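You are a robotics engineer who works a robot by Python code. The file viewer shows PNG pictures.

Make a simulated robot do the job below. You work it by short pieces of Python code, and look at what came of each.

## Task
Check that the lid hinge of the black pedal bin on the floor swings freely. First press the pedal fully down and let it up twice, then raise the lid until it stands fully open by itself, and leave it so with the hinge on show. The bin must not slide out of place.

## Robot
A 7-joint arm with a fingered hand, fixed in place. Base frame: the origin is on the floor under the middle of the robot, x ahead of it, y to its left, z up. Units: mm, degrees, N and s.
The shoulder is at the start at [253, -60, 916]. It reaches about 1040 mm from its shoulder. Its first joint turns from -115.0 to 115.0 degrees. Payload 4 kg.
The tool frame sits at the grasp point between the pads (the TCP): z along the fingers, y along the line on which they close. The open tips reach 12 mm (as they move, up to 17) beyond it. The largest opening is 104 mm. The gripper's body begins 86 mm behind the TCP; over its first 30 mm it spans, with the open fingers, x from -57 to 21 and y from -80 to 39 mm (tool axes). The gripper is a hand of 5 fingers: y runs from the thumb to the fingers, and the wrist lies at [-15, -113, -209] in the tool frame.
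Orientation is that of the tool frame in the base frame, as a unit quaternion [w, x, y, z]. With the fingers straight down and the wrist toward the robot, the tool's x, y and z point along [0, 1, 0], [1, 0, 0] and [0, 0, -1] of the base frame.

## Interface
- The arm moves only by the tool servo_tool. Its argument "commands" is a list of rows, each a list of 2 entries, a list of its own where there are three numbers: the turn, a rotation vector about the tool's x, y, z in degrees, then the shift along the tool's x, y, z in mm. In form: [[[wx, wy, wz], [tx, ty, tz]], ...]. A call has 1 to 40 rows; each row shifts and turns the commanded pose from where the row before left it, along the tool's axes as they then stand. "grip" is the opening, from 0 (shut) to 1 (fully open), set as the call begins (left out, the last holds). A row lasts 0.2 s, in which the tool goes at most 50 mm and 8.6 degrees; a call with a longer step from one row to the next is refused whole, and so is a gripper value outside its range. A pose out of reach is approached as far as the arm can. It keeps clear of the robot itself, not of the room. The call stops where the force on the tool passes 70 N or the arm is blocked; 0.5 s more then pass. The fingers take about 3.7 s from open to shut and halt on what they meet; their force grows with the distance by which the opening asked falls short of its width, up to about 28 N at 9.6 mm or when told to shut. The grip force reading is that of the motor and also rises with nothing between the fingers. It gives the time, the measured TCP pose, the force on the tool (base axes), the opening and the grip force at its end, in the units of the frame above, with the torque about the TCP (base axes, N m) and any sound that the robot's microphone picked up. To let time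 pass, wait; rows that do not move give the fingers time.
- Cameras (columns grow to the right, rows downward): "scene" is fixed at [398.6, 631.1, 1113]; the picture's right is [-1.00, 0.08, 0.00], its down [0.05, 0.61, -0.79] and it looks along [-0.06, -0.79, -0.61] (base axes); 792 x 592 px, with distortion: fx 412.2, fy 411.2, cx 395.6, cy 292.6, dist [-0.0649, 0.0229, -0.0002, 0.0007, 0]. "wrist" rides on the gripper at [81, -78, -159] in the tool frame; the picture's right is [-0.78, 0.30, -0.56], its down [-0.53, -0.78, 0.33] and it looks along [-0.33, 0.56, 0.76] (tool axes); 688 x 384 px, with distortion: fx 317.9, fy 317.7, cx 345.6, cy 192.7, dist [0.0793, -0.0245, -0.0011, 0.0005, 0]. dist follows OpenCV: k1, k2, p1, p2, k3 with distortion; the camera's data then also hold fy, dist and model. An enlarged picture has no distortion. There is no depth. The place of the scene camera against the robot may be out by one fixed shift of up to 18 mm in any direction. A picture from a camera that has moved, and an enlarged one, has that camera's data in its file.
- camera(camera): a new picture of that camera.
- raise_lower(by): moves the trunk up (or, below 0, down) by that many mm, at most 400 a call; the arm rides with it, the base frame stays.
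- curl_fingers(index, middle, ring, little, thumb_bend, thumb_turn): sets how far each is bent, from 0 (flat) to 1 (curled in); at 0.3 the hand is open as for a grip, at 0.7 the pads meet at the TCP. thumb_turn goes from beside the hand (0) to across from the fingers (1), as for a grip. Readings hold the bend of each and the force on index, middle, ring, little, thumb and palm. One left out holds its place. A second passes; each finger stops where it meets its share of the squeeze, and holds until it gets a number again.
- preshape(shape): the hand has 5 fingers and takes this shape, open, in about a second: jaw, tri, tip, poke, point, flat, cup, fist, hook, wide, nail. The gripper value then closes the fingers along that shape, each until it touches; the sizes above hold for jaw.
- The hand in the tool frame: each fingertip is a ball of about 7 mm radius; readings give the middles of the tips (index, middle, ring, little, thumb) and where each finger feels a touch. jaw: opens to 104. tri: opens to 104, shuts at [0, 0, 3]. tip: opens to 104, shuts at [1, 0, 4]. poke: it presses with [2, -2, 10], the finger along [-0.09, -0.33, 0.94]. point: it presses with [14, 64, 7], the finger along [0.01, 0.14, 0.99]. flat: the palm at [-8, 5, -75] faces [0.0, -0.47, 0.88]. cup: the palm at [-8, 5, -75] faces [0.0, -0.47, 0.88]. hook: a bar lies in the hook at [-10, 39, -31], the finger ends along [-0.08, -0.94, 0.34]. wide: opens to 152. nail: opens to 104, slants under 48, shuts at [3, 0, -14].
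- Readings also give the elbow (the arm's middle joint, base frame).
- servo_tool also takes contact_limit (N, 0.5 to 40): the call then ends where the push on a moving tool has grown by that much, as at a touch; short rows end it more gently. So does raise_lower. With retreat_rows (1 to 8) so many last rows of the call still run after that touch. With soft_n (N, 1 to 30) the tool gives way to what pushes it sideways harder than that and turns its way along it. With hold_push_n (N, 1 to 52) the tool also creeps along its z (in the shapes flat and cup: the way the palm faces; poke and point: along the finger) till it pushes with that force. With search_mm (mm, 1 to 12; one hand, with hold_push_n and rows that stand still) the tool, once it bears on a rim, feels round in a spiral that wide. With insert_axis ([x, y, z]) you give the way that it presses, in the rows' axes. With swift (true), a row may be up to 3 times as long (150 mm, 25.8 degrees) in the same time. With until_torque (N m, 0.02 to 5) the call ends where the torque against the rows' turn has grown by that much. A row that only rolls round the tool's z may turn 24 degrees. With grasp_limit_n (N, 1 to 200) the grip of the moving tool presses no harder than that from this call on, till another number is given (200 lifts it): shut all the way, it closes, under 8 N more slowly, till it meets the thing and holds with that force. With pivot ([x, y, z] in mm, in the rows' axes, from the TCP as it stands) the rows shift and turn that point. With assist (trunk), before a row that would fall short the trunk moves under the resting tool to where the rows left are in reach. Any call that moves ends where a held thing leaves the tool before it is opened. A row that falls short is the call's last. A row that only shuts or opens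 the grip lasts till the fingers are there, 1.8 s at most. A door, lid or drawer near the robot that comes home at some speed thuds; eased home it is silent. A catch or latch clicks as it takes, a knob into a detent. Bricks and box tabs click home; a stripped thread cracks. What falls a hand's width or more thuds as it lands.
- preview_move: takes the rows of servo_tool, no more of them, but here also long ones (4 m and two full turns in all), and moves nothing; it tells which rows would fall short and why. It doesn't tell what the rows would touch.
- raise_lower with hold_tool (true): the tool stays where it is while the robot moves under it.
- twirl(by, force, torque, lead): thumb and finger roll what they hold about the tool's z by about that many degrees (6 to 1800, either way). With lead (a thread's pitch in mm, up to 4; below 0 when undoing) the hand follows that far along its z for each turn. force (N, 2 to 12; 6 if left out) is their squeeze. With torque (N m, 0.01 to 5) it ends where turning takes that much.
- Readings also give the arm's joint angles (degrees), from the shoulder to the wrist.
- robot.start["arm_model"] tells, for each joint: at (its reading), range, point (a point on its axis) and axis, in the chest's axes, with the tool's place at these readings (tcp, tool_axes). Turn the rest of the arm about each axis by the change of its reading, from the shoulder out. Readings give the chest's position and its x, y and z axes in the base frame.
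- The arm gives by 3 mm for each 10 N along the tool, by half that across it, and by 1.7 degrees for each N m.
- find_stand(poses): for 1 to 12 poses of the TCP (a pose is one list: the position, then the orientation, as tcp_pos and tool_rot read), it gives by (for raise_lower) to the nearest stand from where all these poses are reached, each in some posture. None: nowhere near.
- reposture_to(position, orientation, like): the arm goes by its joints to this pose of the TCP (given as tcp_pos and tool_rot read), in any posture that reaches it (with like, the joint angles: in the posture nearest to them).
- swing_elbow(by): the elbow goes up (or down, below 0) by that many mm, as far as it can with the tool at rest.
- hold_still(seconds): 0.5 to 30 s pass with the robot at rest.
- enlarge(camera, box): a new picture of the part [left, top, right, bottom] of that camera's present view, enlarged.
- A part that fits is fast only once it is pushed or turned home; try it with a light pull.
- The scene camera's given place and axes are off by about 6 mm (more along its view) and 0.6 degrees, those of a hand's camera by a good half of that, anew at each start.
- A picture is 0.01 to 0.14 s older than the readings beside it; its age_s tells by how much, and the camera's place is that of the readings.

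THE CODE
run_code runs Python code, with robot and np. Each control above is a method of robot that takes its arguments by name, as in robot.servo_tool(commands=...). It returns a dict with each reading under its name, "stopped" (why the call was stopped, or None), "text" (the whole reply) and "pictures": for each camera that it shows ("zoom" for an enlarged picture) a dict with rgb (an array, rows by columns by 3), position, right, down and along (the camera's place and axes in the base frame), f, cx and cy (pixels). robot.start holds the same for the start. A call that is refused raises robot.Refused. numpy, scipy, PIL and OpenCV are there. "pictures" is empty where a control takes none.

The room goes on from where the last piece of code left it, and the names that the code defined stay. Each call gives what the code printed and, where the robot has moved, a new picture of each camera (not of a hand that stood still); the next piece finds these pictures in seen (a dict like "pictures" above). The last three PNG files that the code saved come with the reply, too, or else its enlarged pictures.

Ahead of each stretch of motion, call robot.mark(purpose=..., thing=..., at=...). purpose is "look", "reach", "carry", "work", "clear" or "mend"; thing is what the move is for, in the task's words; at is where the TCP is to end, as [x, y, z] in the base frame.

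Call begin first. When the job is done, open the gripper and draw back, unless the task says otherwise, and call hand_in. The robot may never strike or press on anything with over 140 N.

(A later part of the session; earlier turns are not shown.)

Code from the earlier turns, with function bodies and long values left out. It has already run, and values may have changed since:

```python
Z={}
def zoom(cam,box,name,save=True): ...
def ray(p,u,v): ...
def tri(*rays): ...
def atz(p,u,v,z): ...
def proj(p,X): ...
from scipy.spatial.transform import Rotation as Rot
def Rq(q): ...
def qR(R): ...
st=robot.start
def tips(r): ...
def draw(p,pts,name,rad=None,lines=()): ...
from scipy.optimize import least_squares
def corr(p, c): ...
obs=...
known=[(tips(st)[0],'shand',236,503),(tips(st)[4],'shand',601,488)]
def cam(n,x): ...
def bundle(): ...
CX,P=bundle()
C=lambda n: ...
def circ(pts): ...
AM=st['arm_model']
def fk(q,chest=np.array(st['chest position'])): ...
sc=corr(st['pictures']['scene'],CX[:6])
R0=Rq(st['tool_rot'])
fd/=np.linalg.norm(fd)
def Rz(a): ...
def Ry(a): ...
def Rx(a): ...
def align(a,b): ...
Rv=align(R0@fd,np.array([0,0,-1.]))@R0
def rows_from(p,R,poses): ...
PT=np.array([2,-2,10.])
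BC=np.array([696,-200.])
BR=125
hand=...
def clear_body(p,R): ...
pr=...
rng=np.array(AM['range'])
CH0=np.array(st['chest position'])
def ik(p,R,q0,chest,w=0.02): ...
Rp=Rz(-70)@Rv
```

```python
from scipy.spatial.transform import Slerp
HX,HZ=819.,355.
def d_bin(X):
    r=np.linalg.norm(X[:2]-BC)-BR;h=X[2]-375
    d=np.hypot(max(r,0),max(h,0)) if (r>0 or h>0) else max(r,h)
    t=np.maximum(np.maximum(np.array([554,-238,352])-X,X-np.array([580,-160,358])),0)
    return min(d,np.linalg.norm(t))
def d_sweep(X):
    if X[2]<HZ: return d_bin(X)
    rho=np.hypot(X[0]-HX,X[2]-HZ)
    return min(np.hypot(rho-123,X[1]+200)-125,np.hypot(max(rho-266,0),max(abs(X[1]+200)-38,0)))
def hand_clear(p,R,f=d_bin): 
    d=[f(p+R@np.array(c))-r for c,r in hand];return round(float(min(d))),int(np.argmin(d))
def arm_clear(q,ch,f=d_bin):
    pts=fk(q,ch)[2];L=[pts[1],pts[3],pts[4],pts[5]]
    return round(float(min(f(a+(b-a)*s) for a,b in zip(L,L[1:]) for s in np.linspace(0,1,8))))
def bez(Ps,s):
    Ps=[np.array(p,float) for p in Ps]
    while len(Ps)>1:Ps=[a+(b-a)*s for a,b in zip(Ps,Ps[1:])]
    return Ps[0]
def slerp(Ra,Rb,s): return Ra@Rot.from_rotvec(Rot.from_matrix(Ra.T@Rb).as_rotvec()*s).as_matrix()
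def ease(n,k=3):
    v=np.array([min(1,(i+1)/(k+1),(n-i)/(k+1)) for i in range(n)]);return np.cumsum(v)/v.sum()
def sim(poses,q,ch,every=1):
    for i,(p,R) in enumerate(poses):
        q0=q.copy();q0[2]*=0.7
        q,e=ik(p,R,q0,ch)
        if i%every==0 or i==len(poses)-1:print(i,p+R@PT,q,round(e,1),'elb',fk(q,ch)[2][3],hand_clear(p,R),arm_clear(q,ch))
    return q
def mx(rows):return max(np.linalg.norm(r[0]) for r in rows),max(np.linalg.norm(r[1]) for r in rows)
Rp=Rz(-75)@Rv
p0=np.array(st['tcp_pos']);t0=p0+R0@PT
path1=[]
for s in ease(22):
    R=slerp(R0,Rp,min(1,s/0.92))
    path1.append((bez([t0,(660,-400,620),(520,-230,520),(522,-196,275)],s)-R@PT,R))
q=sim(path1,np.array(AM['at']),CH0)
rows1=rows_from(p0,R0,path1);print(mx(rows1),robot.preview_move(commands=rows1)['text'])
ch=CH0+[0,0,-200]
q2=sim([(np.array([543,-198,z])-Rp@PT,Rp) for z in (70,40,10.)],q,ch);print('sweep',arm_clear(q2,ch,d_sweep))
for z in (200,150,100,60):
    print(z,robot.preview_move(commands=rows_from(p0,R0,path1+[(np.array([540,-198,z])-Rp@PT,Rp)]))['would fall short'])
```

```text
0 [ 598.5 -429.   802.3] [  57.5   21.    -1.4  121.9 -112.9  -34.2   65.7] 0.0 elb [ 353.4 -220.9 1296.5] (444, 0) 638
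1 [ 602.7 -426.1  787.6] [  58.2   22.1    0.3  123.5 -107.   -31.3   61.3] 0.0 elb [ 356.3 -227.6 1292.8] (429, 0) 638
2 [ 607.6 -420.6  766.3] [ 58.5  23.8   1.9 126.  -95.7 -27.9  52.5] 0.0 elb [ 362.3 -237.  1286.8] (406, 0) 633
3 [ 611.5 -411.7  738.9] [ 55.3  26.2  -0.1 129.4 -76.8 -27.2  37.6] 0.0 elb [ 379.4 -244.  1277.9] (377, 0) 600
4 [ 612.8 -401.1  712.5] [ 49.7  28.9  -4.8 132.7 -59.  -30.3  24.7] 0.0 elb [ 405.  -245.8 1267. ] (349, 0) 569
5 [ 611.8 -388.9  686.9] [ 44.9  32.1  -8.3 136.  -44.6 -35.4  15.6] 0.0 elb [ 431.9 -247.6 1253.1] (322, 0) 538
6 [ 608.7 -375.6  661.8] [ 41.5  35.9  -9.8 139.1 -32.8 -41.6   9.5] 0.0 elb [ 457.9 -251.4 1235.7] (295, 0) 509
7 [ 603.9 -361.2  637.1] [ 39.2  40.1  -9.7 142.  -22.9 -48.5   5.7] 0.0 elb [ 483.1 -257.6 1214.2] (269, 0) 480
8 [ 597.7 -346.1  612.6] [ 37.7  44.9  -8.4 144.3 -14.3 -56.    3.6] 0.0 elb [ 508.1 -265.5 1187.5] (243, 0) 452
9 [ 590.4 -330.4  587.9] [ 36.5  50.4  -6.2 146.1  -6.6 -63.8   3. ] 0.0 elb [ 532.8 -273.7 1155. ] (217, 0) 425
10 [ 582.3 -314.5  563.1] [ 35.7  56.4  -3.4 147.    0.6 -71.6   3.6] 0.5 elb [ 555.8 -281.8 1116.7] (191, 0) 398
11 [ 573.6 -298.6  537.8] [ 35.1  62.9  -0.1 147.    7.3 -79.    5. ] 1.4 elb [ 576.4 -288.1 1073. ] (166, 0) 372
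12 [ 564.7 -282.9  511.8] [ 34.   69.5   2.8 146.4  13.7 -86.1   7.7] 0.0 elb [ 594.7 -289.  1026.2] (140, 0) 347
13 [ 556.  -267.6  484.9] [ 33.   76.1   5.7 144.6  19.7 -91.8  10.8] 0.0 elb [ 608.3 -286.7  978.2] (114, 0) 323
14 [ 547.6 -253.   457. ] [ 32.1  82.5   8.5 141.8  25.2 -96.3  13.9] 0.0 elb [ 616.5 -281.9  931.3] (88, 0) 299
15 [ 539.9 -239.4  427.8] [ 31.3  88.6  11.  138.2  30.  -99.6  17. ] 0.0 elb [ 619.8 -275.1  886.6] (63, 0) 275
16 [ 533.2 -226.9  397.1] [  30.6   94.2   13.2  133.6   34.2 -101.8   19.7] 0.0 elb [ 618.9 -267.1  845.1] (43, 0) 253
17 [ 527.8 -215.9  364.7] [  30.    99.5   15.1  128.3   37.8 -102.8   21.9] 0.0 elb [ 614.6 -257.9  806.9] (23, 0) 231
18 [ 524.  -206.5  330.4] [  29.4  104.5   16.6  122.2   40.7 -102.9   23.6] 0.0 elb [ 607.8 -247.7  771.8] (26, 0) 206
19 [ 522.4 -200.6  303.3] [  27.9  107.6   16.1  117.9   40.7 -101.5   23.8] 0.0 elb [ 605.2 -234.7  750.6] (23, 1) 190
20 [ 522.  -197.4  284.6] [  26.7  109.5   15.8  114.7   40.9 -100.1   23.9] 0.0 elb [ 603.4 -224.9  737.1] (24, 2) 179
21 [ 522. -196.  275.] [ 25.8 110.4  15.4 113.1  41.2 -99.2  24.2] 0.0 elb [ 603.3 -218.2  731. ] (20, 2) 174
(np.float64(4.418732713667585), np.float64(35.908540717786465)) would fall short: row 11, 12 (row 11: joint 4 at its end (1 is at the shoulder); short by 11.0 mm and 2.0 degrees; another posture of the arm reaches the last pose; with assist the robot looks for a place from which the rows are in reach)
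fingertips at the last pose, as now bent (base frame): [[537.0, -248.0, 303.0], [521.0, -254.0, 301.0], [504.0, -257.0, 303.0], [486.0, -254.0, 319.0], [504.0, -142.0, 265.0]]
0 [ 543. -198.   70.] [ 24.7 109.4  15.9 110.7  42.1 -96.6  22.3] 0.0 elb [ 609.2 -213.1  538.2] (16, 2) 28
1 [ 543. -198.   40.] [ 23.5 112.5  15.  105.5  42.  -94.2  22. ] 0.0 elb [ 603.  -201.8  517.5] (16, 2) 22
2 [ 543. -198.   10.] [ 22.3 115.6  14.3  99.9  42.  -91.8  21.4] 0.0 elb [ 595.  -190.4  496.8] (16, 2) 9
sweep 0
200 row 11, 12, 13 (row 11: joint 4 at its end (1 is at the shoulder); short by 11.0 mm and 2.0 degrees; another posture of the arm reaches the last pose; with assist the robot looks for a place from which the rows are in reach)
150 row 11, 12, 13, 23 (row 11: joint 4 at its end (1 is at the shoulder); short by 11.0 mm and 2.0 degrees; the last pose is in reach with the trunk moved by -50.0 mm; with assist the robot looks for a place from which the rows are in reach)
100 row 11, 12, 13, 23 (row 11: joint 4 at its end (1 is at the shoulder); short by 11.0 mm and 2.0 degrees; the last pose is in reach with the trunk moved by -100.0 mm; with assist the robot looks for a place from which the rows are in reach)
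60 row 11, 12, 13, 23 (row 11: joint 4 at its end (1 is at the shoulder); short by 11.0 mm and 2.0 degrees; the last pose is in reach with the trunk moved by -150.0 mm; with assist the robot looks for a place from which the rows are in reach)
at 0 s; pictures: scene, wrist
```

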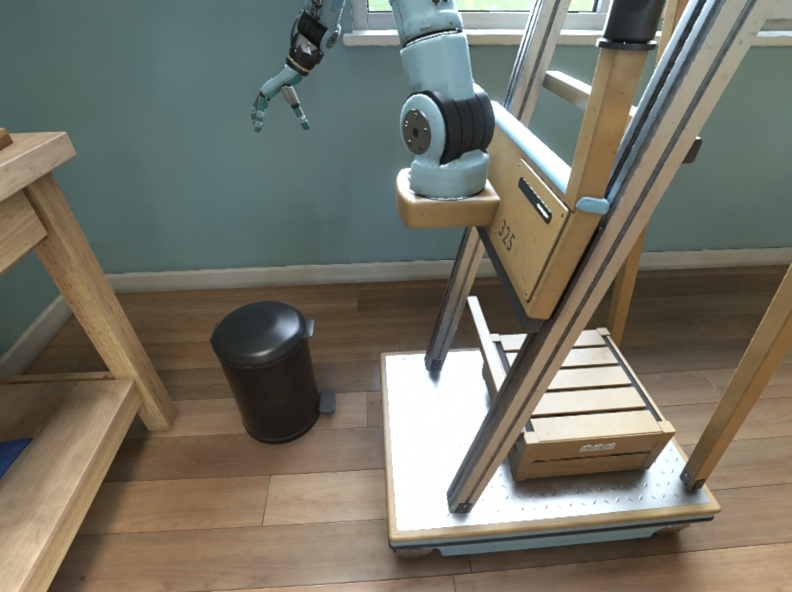

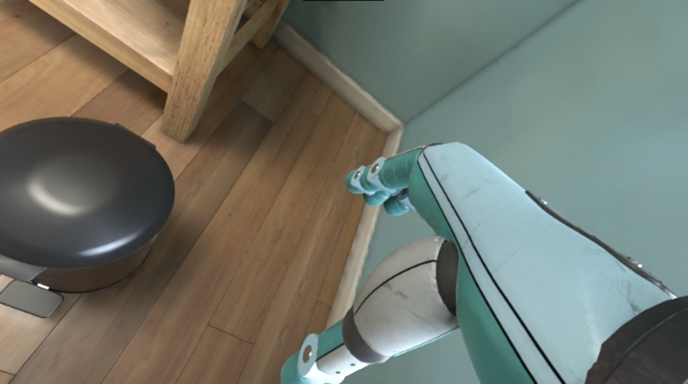

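```python
Rp=Rz(-75)@Rv
tipA=np.array([522,-190,440.])
qA,e=ik(tipA-Rp@PT,Rp,np.array([-18,85,-6,135,60,-70,60.]),CH0)
print(qA,e,fk(qA)[2][3])
qs=np.array(AM['at'])
for s in np.linspace(0,1,11):
    q=qs+(qA-qs)*s;p,R,pts=fk(q)
    a=p0;b=tipA-Rp@PT;u=(b-a)/np.linalg.norm(b-a)
    print(round(s,1),p+R@PT,'off line',round(np.linalg.norm(np.cross(p-a,u))),'finger',np.round(R@fd,2).tolist(),hand_clear(p,R),'elb',pts[3])
ch=CH0+[0,0,-200]
q2=sim([(np.array([543,-198,z])-Rp@PT,Rp) for z in (240,200,160,120,70,40,10.)],qA,ch);print('sweep',arm_clear(q2,ch,d_sweep))
q=qA
for z in (240,200,160,120,70,40,10.):
    q,e=ik(np.array([543,-198,z])-Rp@PT,Rp,q,ch);print(q,fk(q,ch)[2][3],arm_clear(q,ch,d_sweep))
print([hand_clear(np.array([522,-190,z])-Rp@PT,Rp) for z in range(440,230,-20)])
```

```text
[-17.   86.2  -4.2 138.3  60.  -65.7  56.5] 0.0008573515418781074 [660.8  60.9 903.4]
0.0 [ 594.2 -430.8  810.5] off line 2 finger [-0.33, -0.09, -0.94] (453, 0) elb [ 351.1 -216.7 1298.8]
0.1 [ 663.6 -360.9  770.5] off line 85 finger [-0.24, 0.16, -0.96] (397, 0) elb [ 398.  -235.4 1275.1]
0.2 [ 717.7 -295.2  732.9] off line 157 finger [-0.17, 0.37, -0.91] (357, 0) elb [ 448.8 -242.1 1246.7]
0.3 [ 755.4 -237.4  691.9] off line 210 finger [-0.11, 0.54, -0.84] (315, 0) elb [ 500.3 -236.1 1213.9]
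0.4 [ 775.1 -189.4  644.2] off line 243 finger [-0.04, 0.64, -0.77] (264, 8) elb [ 549.4 -217.7 1177.1]
0.5 [ 774.6 -152.7  590. ] off line 253 finger [0.02, 0.68, -0.73] (207, 8) elb [ 593.4 -187.8 1136.9]
0.6 [ 752.8 -129.2  533.4] off line 238 finger [0.07, 0.66, -0.75] (155, 8) elb [ 629.4 -147.9 1093.7]
0.7 [ 710.7 -121.1  481.9] off line 199 finger [0.09, 0.59, -0.8] (105, 0) elb [ 655.4 -100.3 1048.1]
0.8 [ 652.8 -129.8  444.1] off line 141 finger [0.08, 0.45, -0.89] (68, 0) elb [ 669.7  -47.7 1000.8]
0.9 [ 586.8 -154.3  428.3] off line 71 finger [0.05, 0.25, -0.97] (53, 0) elb [671.6   7.1 952.3]
1.0 [ 522. -190.  440.] off line 0 finger [0.0, -0.0, -1.0] (80, 0) elb [660.8  60.9 903.4]
0 [ 543. -198.  240.] [-15.7  84.5  -5.7 136.6  59.2 -64.   53.4] 0.0 elb [663.8  50.9 716.4] (10, 9) 159
1 [ 543. -198.  200.] [-15.2  89.6  -5.  131.1  59.9 -64.3  52.8] 0.0 elb [663.2  47.1 677.9] (16, 2) 144
2 [ 543. -198.  160.] [-14.8  94.6  -4.5 125.2  60.7 -64.2  51.7] 0.0 elb [659.3  43.  641.4] (16, 2) 132
3 [ 543. -198.  120.] [-14.3  99.4  -4.1 119.   61.6 -64.   50.1] 0.0 elb [652.6  38.4 606.6] (16, 2) 123
4 [ 543. -198.   70.] [-13.9 105.3  -3.6 110.7  62.9 -63.3  47.5] 0.0 elb [640.5  32.1 564.8] (16, 2) 115
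5 [ 543. -198.   40.] [-13.5 108.8  -3.4 105.4  63.8 -62.9  45.6] 0.0 elb [631.3  27.4 540.6] (16, 2) 111
6 [ 543. -198.   10.] [-13.1 112.4  -3.1  99.9  64.7 -62.4  43.3] 0.0 elb [620.6  22.2 516.7] (16, 2) 109
sweep 109
[-16.   84.5  -5.9 136.6  59.2 -63.7  53.6] [663.3  52.9 716.2] 149
[-15.9  89.7  -5.4 131.1  60.  -63.6  53.2] [661.9  51.7 677.4] 138
[-15.8  94.7  -5.1 125.2  60.9 -63.3  52.3] [657.5  49.6 640.8] 130
[-15.6  99.5  -4.7 119.   61.9 -62.8  50.8] [650.3  46.6 605.9] 124
[-15.3 105.4  -4.4 110.7  63.5 -61.9  48.3] [637.9  41.4 564.2] 120
[-15.1 108.9  -4.2 105.4  64.5 -61.3  46.4] [628.5  37.5 539.9] 118
[-14.9 112.5  -4.   99.9  65.7 -60.7  44.2] [617.6  33.  516. ] 117
[(80, 0), (65, 0), (52, 0), (36, 0), (27, 0), (26, 0), (25, 1), (23, 1), (22, 2), (20, 2), (26, 2)]
at 0 s; pictures: none, as the robot has not moved
```

```python
PT=np.array([14,64,7.])
hand=[((14,63,0),7.5),((11,48,-38),10),((8,32,-78),14),((-10,31,-77),13),((-28,30,-78),13),((-46,26,-83),13),
      ((-10,20,-28),13),((-28,20,-30),13),((-46,20,-40),13),((-15,-10,-105),40),((-15,-55,-132),45),((-15,-113,-209),55),((81,-78,-159),32),((5,-35,-60),20)]
for yaw in (0,15,30):
  for tilt in (8,14,20):
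    Rp=Rz(yaw)@Ry(tilt)@R0
    poses=[(np.array([541,-200,70.])-Rp@PT,Rp),(np.array([541,-200,8.])-Rp@PT,Rp)]
    ch=CH0+[0,0,-130]
    q=np.array(AM['at'])
    for s in np.linspace(0.05,1,20):
        R=slerp(R0,Rp,s);q,e=ik(p0+[0,0,-130]+(poses[1][0]-p0-[0,0,-130])*s,R,q,ch)
    print(yaw,tilt,'wrist',poses[-1][0]+Rp@[-15,-113,-209],hand_clear(*poses[0]),robot.find_stand(poses=[list(map(float,p))+qR(R) for p,R in poses])['text'],q,fk(q,ch)[2][3],arm_clear(q,ch,d_sweep))
zoom('scene',[230,0,430,150],'sarm')
```

```text
0 8 wrist [ 395.8 -229.   246.5] (23, 0) by: -200.0 [ 43.3 112.   -3.4  99.1 -26.4 -56.9 -21.7] [ 526.7 -321.8  589.1] 96
0 14 wrist [ 421.5 -229.   260.4] (22, 0) by: -200.0 [ 37.5 109.5  -4.2 100.3 -22.2 -51.2 -18.2] [ 557.8 -298.6  606.4] 68
0 20 wrist [ 448.6 -229.   271.5] (17, 2) by: -100.0 [ 31.8 107.2  -5.5 100.6 -19.5 -44.5 -13.5] [ 585.2 -271.4  621.8] 39
15 8 wrist [ 408.2 -265.6  246.5] (23, 0) by: -200.0 [ 45.2 110.3  -4.7  96.  -38.7 -50.1 -26.4] [ 521.2 -335.6  600.8] 111
15 14 wrist [ 433.1 -258.9  260.4] (22, 0) by: -100.0 [ 39.  108.2  -5.6  97.6 -33.2 -45.9 -24. ] [ 553.9 -309.9  615.3] 80
15 20 wrist [ 459.2 -251.9  271.5] (15, 4) by: -100.0 [ 32.7 106.3  -6.8  98.3 -29.  -40.8 -20.4] [ 583.3 -279.   628. ] 48
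30 8 wrist [ 429.7 -297.7  246.5] (22, 4) by: -100.0 [ 46.9 108.7  -4.6  92.1 -52.4 -42.4 -28.9] [ 516.4 -347.   611.6] 121
30 14 wrist [ 452.  -284.9  260.4] (12, 5) by: -100.0 [ 40.4 106.9  -5.7  94.3 -45.  -39.6 -28.5] [ 550.6 -319.5  624.1] 89
30 20 wrist [ 475.4 -271.3  271.5] (2, 5) by: -100.0 [ 33.6 105.4  -7.2  95.7 -38.9 -36.3 -26.5] [ 581.9 -285.5  634.4] 55
sarm (588, 792, 3) 1515.1 646.9 1116.8
at 0 s; pictures: scene, wrist, sarm.png
```

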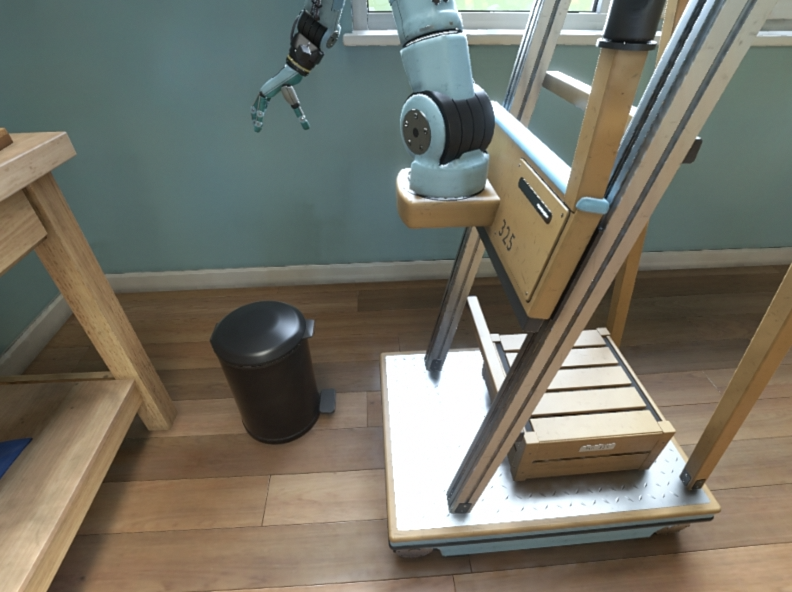

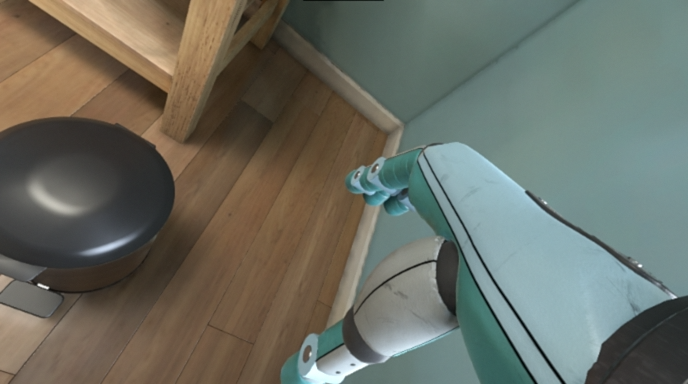

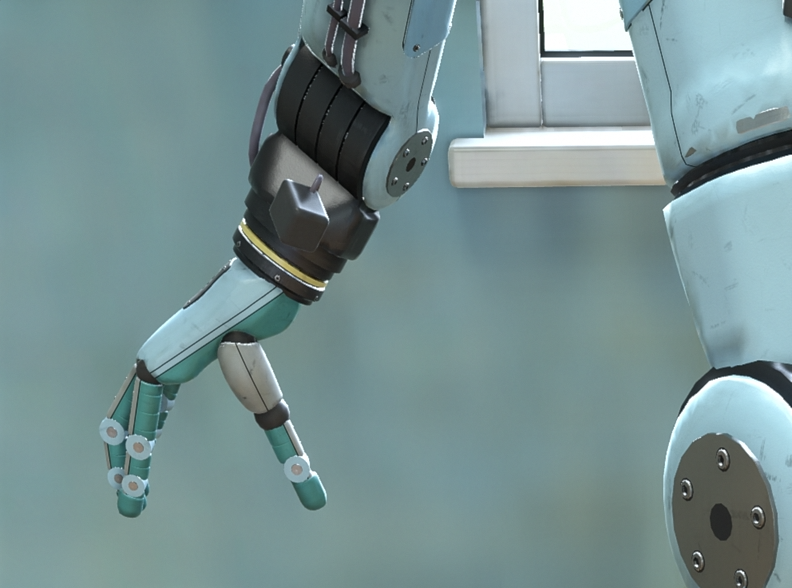

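```python
Rp=Rz(22)@Ry(11)@R0
goal=np.array([541,-199,75.])-Rp@PT
robot.mark(purpose='reach',thing='pedal of the black pedal bin',at=goal.round().tolist())
r=robot.preshape(shape='point');print(r['text'])
r=robot.raise_lower(by=-170);print(r['text'])
def box_at(X,w,cam='scene'):
    u,v=proj(sc,X)[0];return [int(u-w/2),int(v-w*3/8),int(u+w/2),int(v+w*3/8)]
p=zoom('scene',box_at(np.array(r['tcp_pos'])+[0,0,50],100),'shand2',False)
draw(C('shand2'),tips(r),'shand2.png',7);r_h2=r
```

```text
time: 1.6
tcp_pos: [597.8, -431.9, 819.5]
tool_rot: [-0.001, 0.707, 0.707, 0.0]
wrist_force: [-0.7, -0.1, -1.9]
moment: [0.04, 0.01, -0.01]
opening: 0.1
gripper_force: 0.1
shape: point
bend: [0.28, 0.98, 0.98, 0.97, 0.99, 0.59]
finger forces: [0.1, 0.1, 0.0, 0.0, 0.0, 0.0]
fingertips: [[13.7, 63.6, -2.3], [-10.1, -7.1, -55.2], [-25.5, -10.0, -59.8], [-38.7, -10.3, -62.3], [18.3, 33.4, -29.2]]
joint angles: [57.1, 20.3, -2.5, 121.3, -115.5, -36.0, 67.3]
elbow: [354.8, -215.2, 1298.2]
trunk travel left (down, up): [-451.0, 459.0]
chest position: [253.6, -1.6, 914.2]
chest axes: [[1.0, 0.0, -0.0009], [0.0, 1.0, 0.0008], [0.0009, -0.0008, 1.0]]
time: 4.3
tcp_pos: [597.7, -432.3, 651.4]
tool_rot: [-0.001, 0.707, 0.707, 0.001]
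wrist_force: [-0.2, -0.8, -0.5]
moment: [0.01, -0.01, 0.0]
opening: 96.2
gripper_force: 0.1
shape: point
bend: [0.29, 1.0, 1.0, 1.0, 0.99, 0.88]
finger forces: [0.0, 0.0, 0.0, 0.0, 0.0, 0.0]
fingertips: [[13.8, 62.6, 0.1], [-10.9, -7.3, -57.5], [-25.8, -9.2, -62.8], [-37.6, -8.3, -66.2], [17.1, 31.8, -26.5]]
joint angles: [39.6, 20.6, -27.2, 123.7, -109.1, -45.0, 59.7]
elbow: [411.8, -191.8, 1131.8]
trunk travel left (down, up): [-281.0, 629.0]
chest position: [285.8, -1.6, 745.5]
chest axes: [[1.0, 0.0, -0.001], [0.0, 1.0, 0.0008], [0.001, -0.0008, 1.0]]
shand2 (588, 792, 3) 3118.1 1214.1 1216.4
at 4 s; pictures: scene, wrist, shand2.png
```

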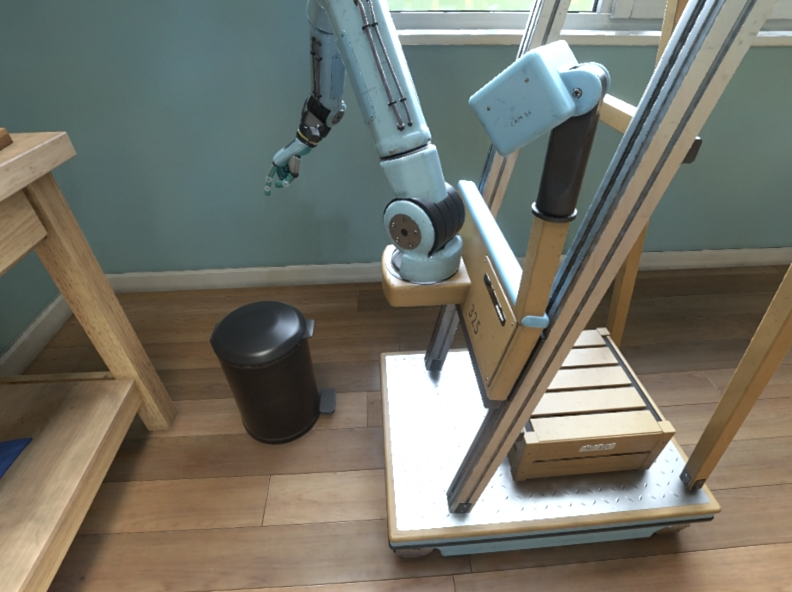

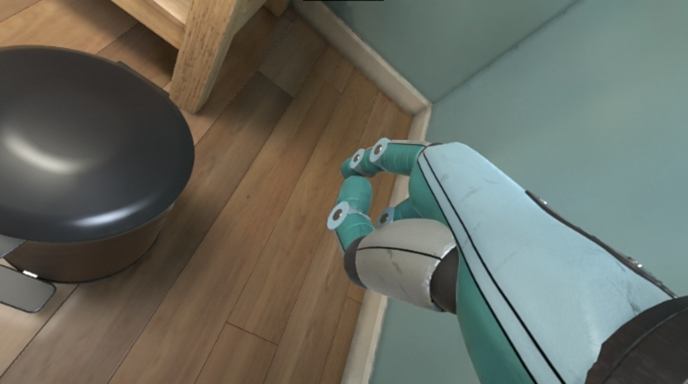

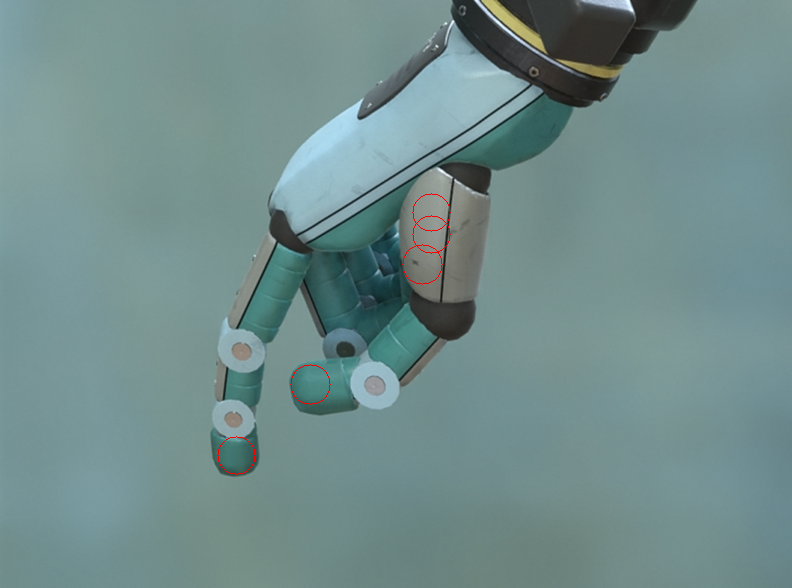

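```python
def cur(r): return np.array(r['tcp_pos']),Rq(r['tool_rot'])
hand[-1]=((20,-15,-55),18);hand.append(((17,32,-27),10))
ch=np.array(r['chest position']);p1,R1=cur(r)
print(fk(r['joint angles'],ch)[0],fk(r['joint angles'],ch)[2][3])
Rp=Rz(22)@Ry(13)@R0
path1=[]
for s in ease(19):
    R=slerp(R1,Rp,min(1,s/0.9))
    path1.append((bez([p1+R1@PT,(540,-400,480),(490,-240,330),(540,-199,78)],s)-R@PT,R))
q=sim(path1,np.array(r['joint angles']),ch)
rows1=rows_from(p1,R1,path1);print(mx(rows1))
print(robot.preview_move(commands=rows_from(p1,R1,path1+[(np.array([540,-199,5.])-Rp@PT,Rp)]))['text'])
for z in (78,15):
  for j3 in (-45,-30,-15,0,15):
    q0=q.copy();q0[2]=j3;q0[0]+=j3*1.5
    qq,e=ik(np.array([540,-199,z])-Rp@PT,Rp,q0,ch);print(z,qq,fk(qq,ch)[2][3],arm_clear(qq,ch),arm_clear(qq,ch,d_sweep))
```

```text
[ 597.2 -432.7  652.9] [ 413.5 -191.  1130.8]
0 [ 656.  -417.3  636.7] [  43.8   20.8  -22.9  124.3 -109.4  -43.7   58.5] 0.0 elb [ 407.5 -199.8 1129.7] (278, 0) 483
1 [ 645.1 -414.8  621.4] [  47.9   21.5  -19.2  125.6 -108.9  -42.4   55.2] 0.0 elb [ 402.7 -211.  1126.9] (263, 0) 483
2 [ 629.4 -409.6  598.5] [  52.1   23.   -15.9  127.5 -107.5  -41.2   49.8] 0.0 elb [ 399.7 -226.1 1121.5] (242, 0) 483
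3 [ 610.  -400.3  568. ] [  56.1   25.4  -13.   130.  -104.7  -39.6   42.2] 0.0 elb [ 398.2 -245.9 1112.7] (213, 0) 472
4 [ 592.4 -388.7  537.4] [  59.5   28.1  -10.5  132.4 -101.2  -38.    34. ] 0.0 elb [ 397.4 -266.5 1101.8] (185, 0) 450
5 [ 576.7 -375.   506.5] [ 62.2  31.3  -8.4 134.6 -96.6 -36.4  25.1] 0.0 elb [ 397.8 -288.1 1088.2] (156, 0) 427
6 [ 562.8 -359.8  475.3] [ 64.1  35.   -7.  136.6 -90.8 -35.1  15.4] 0.0 elb [ 400.7 -310.7 1071.1] (128, 0) 403
7 [ 550.8 -343.3  443.4] [ 64.9  39.3  -6.4 138.3 -83.8 -34.7   5. ] 0.0 elb [ 407.7 -333.2 1049.7] (102, 0) 378
8 [ 540.7 -326.   410.7] [ 64.4  44.1  -6.7 139.5 -76.3 -35.5  -5.4] 0.0 elb [ 420.4 -354.6 1023.1] (79, 0) 352
9 [ 532.7 -308.2  377.1] [ 63.   49.6  -7.5 140.1 -68.9 -37.4 -14.8] 0.0 elb [ 438.2 -373.8  991.1] (64, 0) 325
10 [ 526.7 -290.4  342.4] [ 61.2  55.5  -8.1 140.  -62.1 -39.9 -22.8] 0.0 elb [ 458.9 -389.5  953.8] (52, 0) 297
11 [ 522.7 -272.9  306.4] [ 59.3  61.7  -8.3 139.1 -56.2 -42.5 -29.3] 0.0 elb [ 480.2 -400.9  912.4] (45, 1) 267
12 [ 520.9 -256.   269. ] [ 57.3  68.   -8.  137.3 -51.1 -44.7 -34.2] 0.0 elb [ 500.6 -407.1  868.6] (41, 2) 235
13 [ 521.2 -240.3  230. ] [ 55.3  74.2  -7.2 134.5 -46.7 -46.3 -37.7] 0.0 elb [ 519.2 -407.9  824.1] (43, 2) 203
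14 [ 523.8 -225.9  189.1] [ 53.3  80.1  -6.2 130.6 -43.1 -46.9 -40.1] 0.0 elb [ 535.3 -403.8  780.2] (41, 0) 172
15 [ 528.6 -213.5  146.3] [ 51.4  85.9  -5.  125.7 -40.2 -46.5 -41.4] 0.0 elb [ 547.9 -395.8  737.3] (35, 0) 144
16 [ 533.6 -205.5  112.8] [ 50.7  90.4  -4.  121.4 -38.4 -46.5 -42. ] 0.0 elb [ 551.  -390.7  703.5] (29, 4) 129
17 [ 537.7 -201.    89.7] [ 50.4  93.4  -3.2 118.1 -37.5 -46.  -42.1] 0.0 elb [ 551.6 -386.7  681.6] (24, 4) 119
18 [ 540. -199.   78.] [ 50.3  94.9  -2.8 116.3 -37.1 -45.6 -42.2] 0.0 elb [ 551.1 -384.8  670.8] (21, 4) 115
(np.float64(1.7728768282111733), np.float64(43.88834731425012))
every row is in reach
fingertips at the last pose, as now bent (base frame): [[539.0, -201.0, 11.0], [498.0, -243.0, 84.0], [502.0, -258.0, 89.0], [508.0, -268.0, 93.0], [516.0, -207.0, 45.0]]
78 [ 20.  101.6 -21.9 116.3 -37.8 -67.   -9.6] [ 663.3 -214.5  625. ] 70 3
78 [ 30.2  98.2 -15.7 116.3 -39.2 -59.7 -19.9] [ 637.6 -278.7  648.3] 88 56
78 [ 40.9  95.8  -8.9 116.3 -39.  -52.  -31.2] [ 596.8 -339.1  664.1] 102 92
78 [ 50.8  94.8  -2.4 116.3 -36.9 -45.2 -42.8] [ 548.3 -387.   670.9] 116 112
78 [ 59.   94.9   2.9 116.3 -33.5 -40.  -53.7] [ 502.7 -419.   670.7] 121 121
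15 [ 20.8 108.7 -20.4 106.1 -36.1 -63.8  -8.2] [ 644.4 -212.6  575.2] 36 0
15 [ 31.  105.6 -14.6 106.1 -38.3 -57.  -18.6] [ 621.2 -274.4  595.2] 62 43
15 [ 41.5 103.6  -8.2 106.1 -39.1 -49.7 -29.8] [ 583.1 -332.2  608.7] 90 85
15 [ 51.4 102.7  -2.  106.1 -38.  -43.  -41.4] [ 536.8 -378.1  614.4] 110 110
15 [ 59.5 102.8   3.1 106.1 -35.4 -37.7 -52.3] [ 492.3 -408.6  613.8] 125 125
at 4 s; pictures: scene, wrist
```

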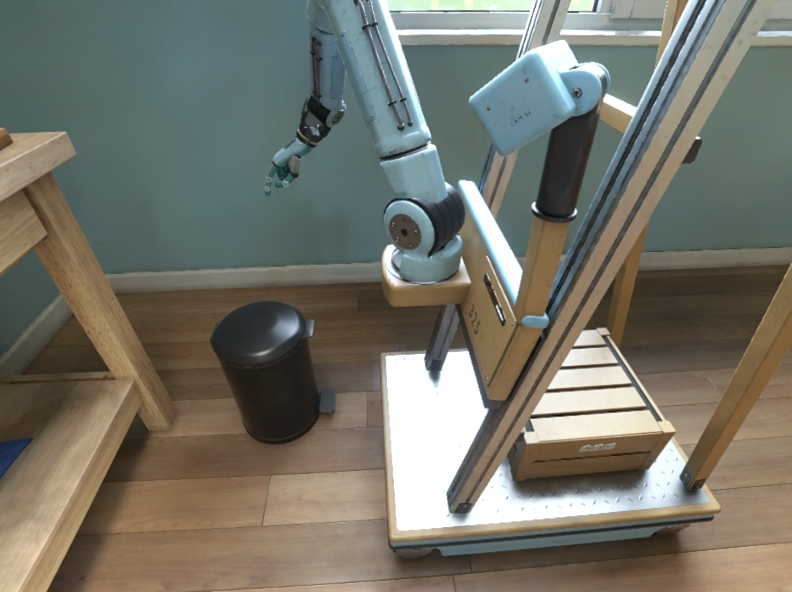

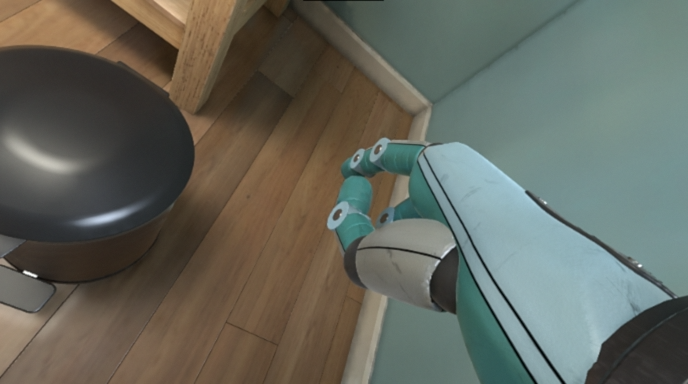

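```python
robot.mark(purpose='reach',thing='pedal of the black pedal bin',at=path1[-1][0].round().tolist())
r=robot.servo_tool(commands=rows1);print(r['text'])
print(tips(r)[0],arm_clear(r['joint angles'],np.array(r['chest position']),d_sweep))
p=zoom('scene',[280,355,380,430],'sped2',False)
draw(C('sped2'),[tips(r)[0],P['pedc']],'sped2.png',7);r_p2=r
zoom('wrist',[240,90,440,220],'wped2')
```

```text
time: 9.1
tcp_pos: [489.4, -236.5, 98.4]
tool_rot: [-0.064, 0.556, 0.823, -0.096]
wrist_force: [0.0, 0.6, -0.1]
moment: [-0.01, -0.01, -0.01]
opening: 96.2
gripper_force: 0.0
shape: point
bend: [0.29, 1.0, 1.0, 1.0, 0.99, 0.88]
finger forces: [0.0, 0.1, 0.0, 0.1, 0.0, 0.0]
fingertips: [[13.8, 62.6, 0.1], [-10.9, -7.3, -57.5], [-25.8, -9.2, -62.8], [-37.6, -8.3, -66.2], [17.1, 31.8, -26.5]]
joint angles: [39.7, 95.9, -9.9, 116.1, -39.2, -52.8, -29.9]
elbow: [600.4, -331.7, 661.0]
joints allow a turn about the tool's z of: [120.0, -240.0]
trunk travel left (down, up): [-281.0, 629.0]
chest position: [285.8, -1.6, 745.5]
chest axes: [[1.0, 0.0, -0.0012], [0.0, 1.0, 0.0008], [0.0012, -0.0008, 1.0]]
[ 540.8 -201.    83.9] 90
sped2 (588, 792, 3) 3153.2 903.7 -479.7
wped2 (382, 688, 3) 940.8 360.3 301.4
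at 9 s; pictures: scene, wrist, sped2.png, wped2.png
```

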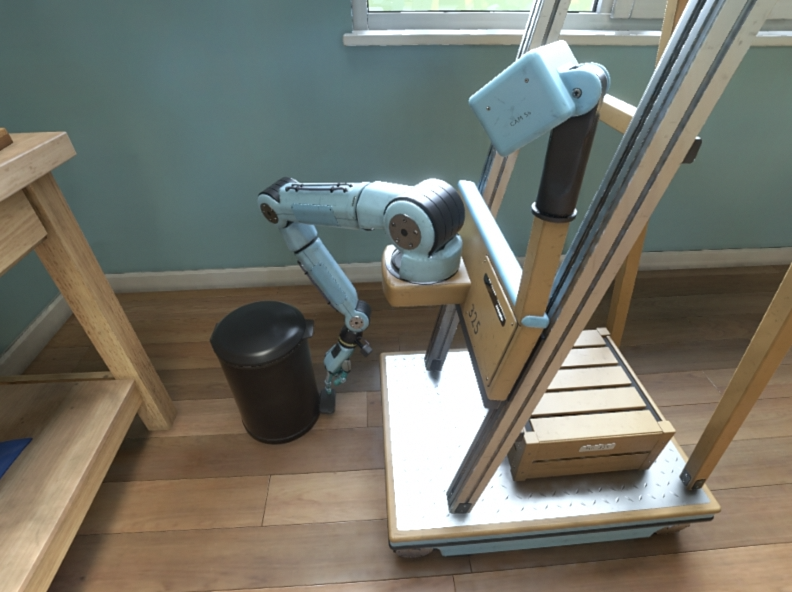

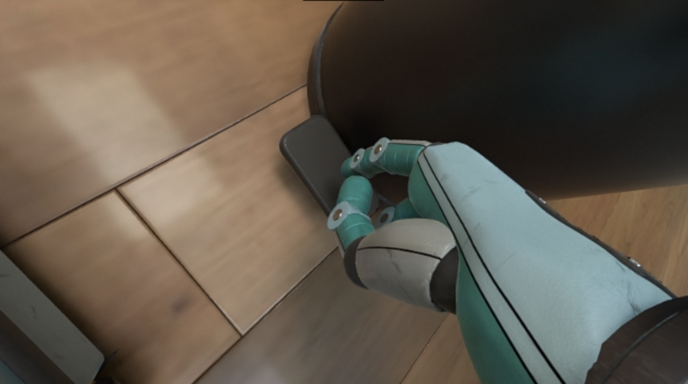

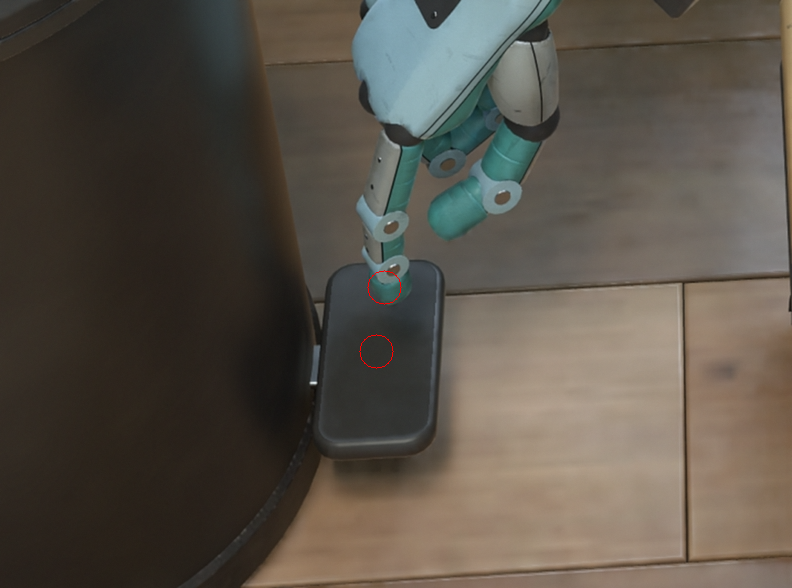

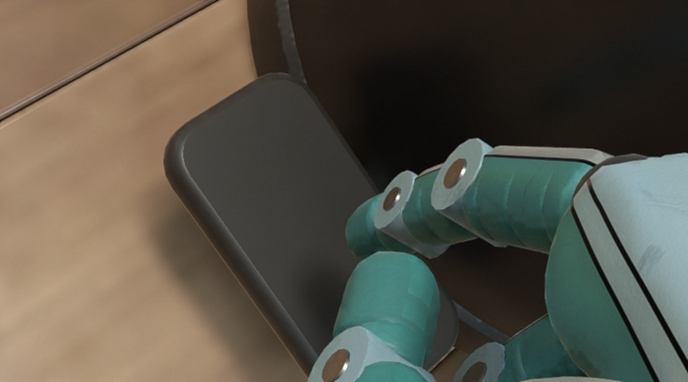

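```python
obs[3][1].append(('wped2',184,143))
obs.append(('ped++',[('sped',306,401),('wped2',279,76)],None))
Z['wfull2']=seen['wrist']
obs.append(('plankT',[('sped',753,208),('wfull2',244,336)],0))
obs.append(('plankT2',[('sped',757,556),('wfull2',116,187)],0))
known+= [(tips(r_h2)[0],'shand2',236,455),(tips(r_p2)[0],'sped2',388,287),(tips(r_p2)[0],'wped2',376,231)]
CX,P=bundle()
sc=corr(st['pictures']['scene'],CX[:6])
print(proj(C('wped2'),tips(r_p2)[0]),proj(Z['wped2'],tips(r_p2)[0]))
```

```text
cost 12.84865034822296 [7.98, 7.05, 1.57, -0.16, -0.29, -0.13, 2.22, -3.71, 1.96, 0.15, 0.28, 0.32]
pedc [ 549.9 -196.8   48.2]
ped-- [ 528.6 -240.4   47.9]
ped+- [ 568.5 -241.3   47.7]
ped-+ [ 529.6 -157.5   47.4]
tab-o [ 556.1 -231.5  356.2]
tab-r [ 579.8 -237.9  355.8]
h- [ 823.8 -234.5  357.9]
h+ [ 823.1 -168.2  357. ]
leg1 [1044.4 -217.    -0.1]
leg2 [1043.9 -148.4    0.1]
ped++ [ 566.  -156.2   45.4]
plankT [ 426.4 -261.7    0. ]
plankT2 [ 426.9 -121.     0. ]
[[380.7 228.8]] [[395.  211.4]]
at 9 s; pictures: none, as the robot has not moved
```

```python
def brief(r):
    print('t',r['time'],'stop',r['stopped'],'tip',tips(r)[0],'tcp',r['tcp_pos'],'F',r['wrist_force'],'ff',r['finger forces'],'idx',r['fingertips'][0],'elb',r['elbow'],'clr',arm_clear(r['joint angles'],np.array(r['chest position']),d_sweep),{k:v for k,v in r.items() if 'sound' in k or 'touch' in k or 'mean' in k})
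pc,Rc=cur(r)
Rp2=Rz(25)@Ry(12)@R0
tc=pc+Rc@PT
poses=[]
for s in (0.3,0.65,0.9,1.0):
    R=slerp(Rc,Rp2,s);poses.append((tc+(np.array([544,-199,53.])-tc)*s-R@PT,R))
for z in (50,47,44,41,38,35):poses.append((np.array([544,-199,z])-Rp2@PT,Rp2))
robot.mark(purpose='work',thing='pedal of the black pedal bin',at=(np.array([544,-199,15.])-Rp2@PT).round().tolist())
r=robot.servo_tool(commands=rows_from(pc,Rc,poses),contact_limit=25);print(r['text']);brief(r)
zoom('scene',[160,230,440,450],'sA')
```

```text
time: 12.0
tcp_pos: [492.9, -237.6, 60.0]
tool_rot: [-0.05, 0.536, 0.84, -0.076]
wrist_force: [-3.6, -2.6, 13.3]
moment: [0.48, -0.68, -0.01]
opening: 96.2
gripper_force: 0.0
shape: point
bend: [0.3, 1.0, 1.0, 1.0, 0.99, 0.88]
finger forces: [14.1, 0.0, 0.0, 0.1, 0.1, 0.1]
fingertips: [[12.9, 60.8, -1.0], [-10.9, -7.3, -57.5], [-25.8, -9.2, -62.8], [-37.6, -8.3, -66.2], [17.1, 31.8, -26.5]]
touch: [[11.3, 67.3, 6.5], -, -, -, -]
joint angles: [41.1, 100.8, -9.8, 109.0, -43.7, -52.4, -28.9]
elbow: [588.6, -333.5, 628.4]
joints allow a turn about the tool's z of: [80.0, -210.0]
trunk travel left (down, up): [-281.0, 629.0]
chest position: [285.6, -1.6, 745.6]
chest axes: [[1.0, 0.0, -0.0008], [0.0, 1.0, 0.0007], [0.0008, -0.0007, 1.0]]
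t 12.0 stop None tip [ 541.9 -200.6   50. ] tcp [492.9, -237.6, 60.0] F [-3.6, -2.6, 13.3] ff [14.1, 0.0, 0.0, 0.1, 0.1, 0.1] idx [12.9, 60.8, -1.0] elb [588.6, -333.5, 628.4] clr 93 {'touch': [[11.3, 67.3, 6.5], None, None, None, None]}
sA (588, 792, 3) 1069.6 652.4 166.2
at 12 s; pictures: scene, wrist, sA.png
```

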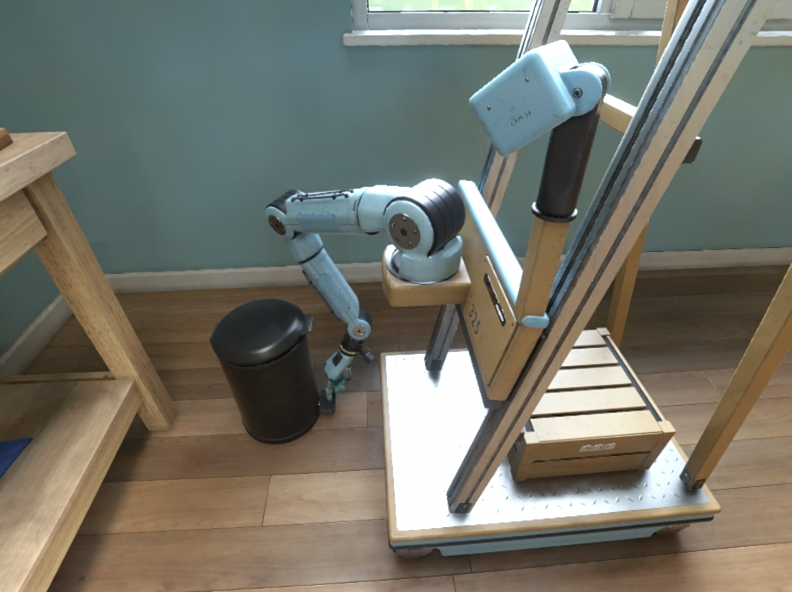

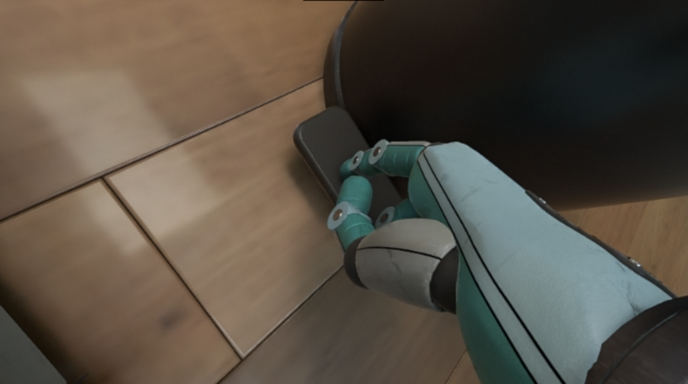

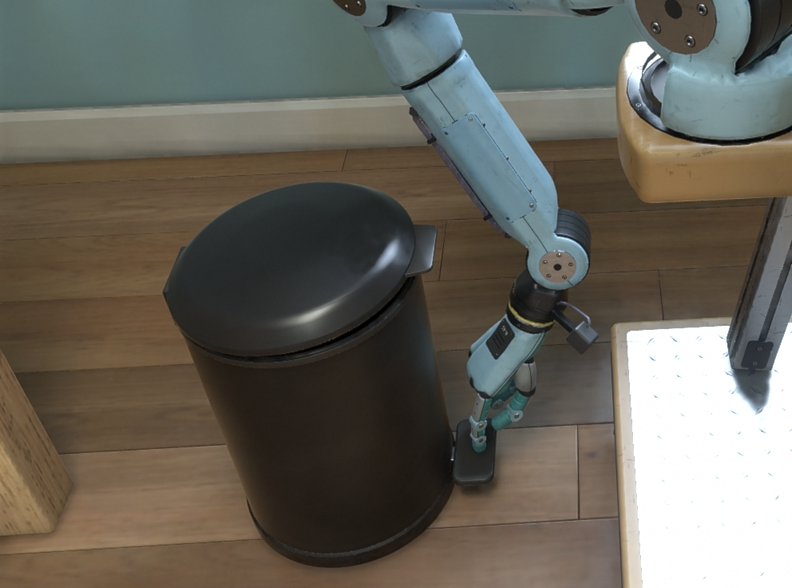

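```python
def rel(R,ds): return [[[0,0,0],(R.T@np.array(d,float)).tolist()] for d in ds]
r=robot.servo_tool(commands=rel(Rp2,[(-0.25,-0.12,-3)]*5),contact_limit=14);brief(r)
zoom('scene',[160,200,440,450],'sB');r_B=r
zoom('wrist',[240,90,440,220],'wB')
```

```text
t 13.7 stop None tip [ 542.9 -197.    33.7] tcp [491.8, -236.4, 45.3] F [-2.9, -3.2, 10.7] ff [10.8, 0.0, 0.0, 0.0, 0.0, 0.0] idx [14.2, 64.0, -0.1] elb [585.4, -329.6, 613.8] clr 91 {'touch': [[10.4, 70.0, 4.7], None, None, None, None]}
sB (588, 792, 3) 941.1 621.6 216.8
wB (382, 688, 3) 940.8 360.3 301.4
at 14 s; pictures: scene, wrist, sB.png, wB.png
```

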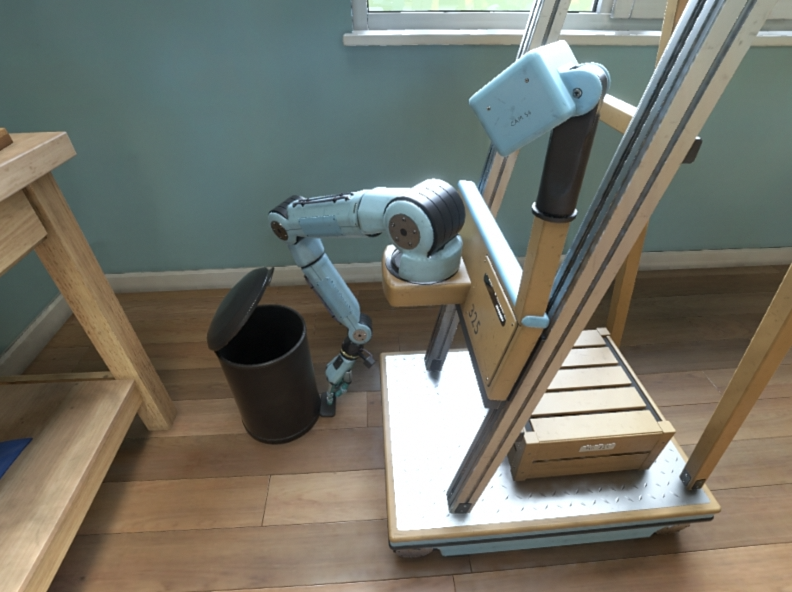

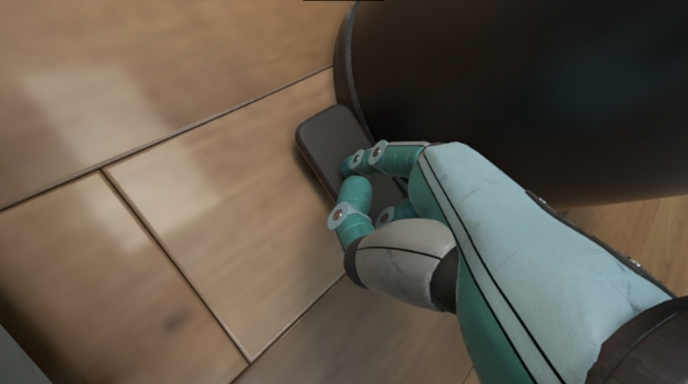

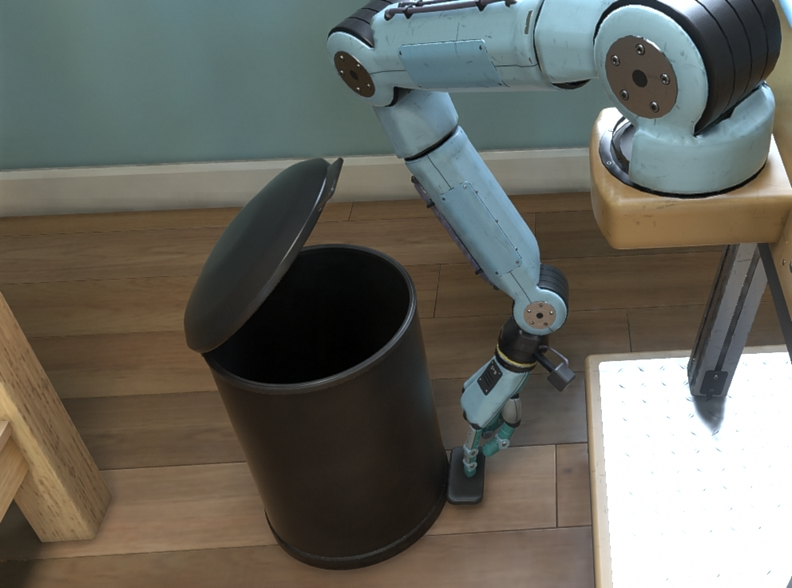

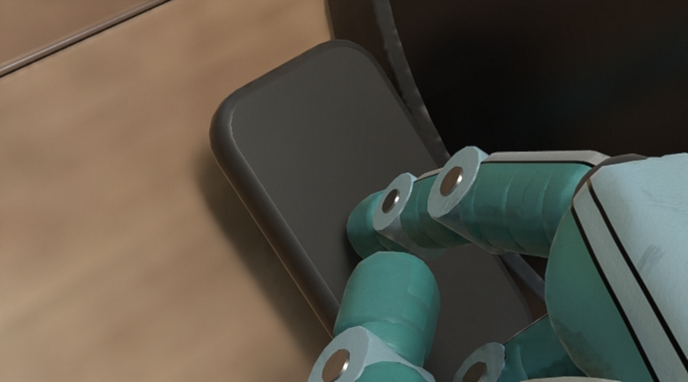

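```python
r=robot.servo_tool(commands=rel(Rp2,[(0,0,-2)]*9),contact_limit=8);brief(r)
zoom('scene',[160,200,440,450],'sC');r_C=r
zoom('wrist',[240,90,440,220],'wC')
zoom('scene',[290,375,370,435],'sCp')
```

```text
t 16.0 stop stopped in row 8: the force on the tool changed by as much as was asked; the commanded pose now lies on the row's line, as far along as the tool got tip [ 544.8 -196.8   23.8] tcp [493.9, -237.6, 34.2] F [0.4, 0.0, 2.2] ff [2.2, 0.0, 0.0, 0.0, 0.1, 0.0] idx [15.6, 64.2, -1.3] elb [583.9, -329.7, 603.6] clr 91 {'touch': [[10.4, 70.1, 3.9], None, None, None, None]}
sC (588, 792, 3) 941.1 621.6 216.8
wC (382, 688, 3) 940.8 360.3 301.4
sCp (588, 792, 3) 3928.2 1028.1 -789.9
at 16 s; pictures: scene, wrist, sC.png, wC.png, sCp.png
```

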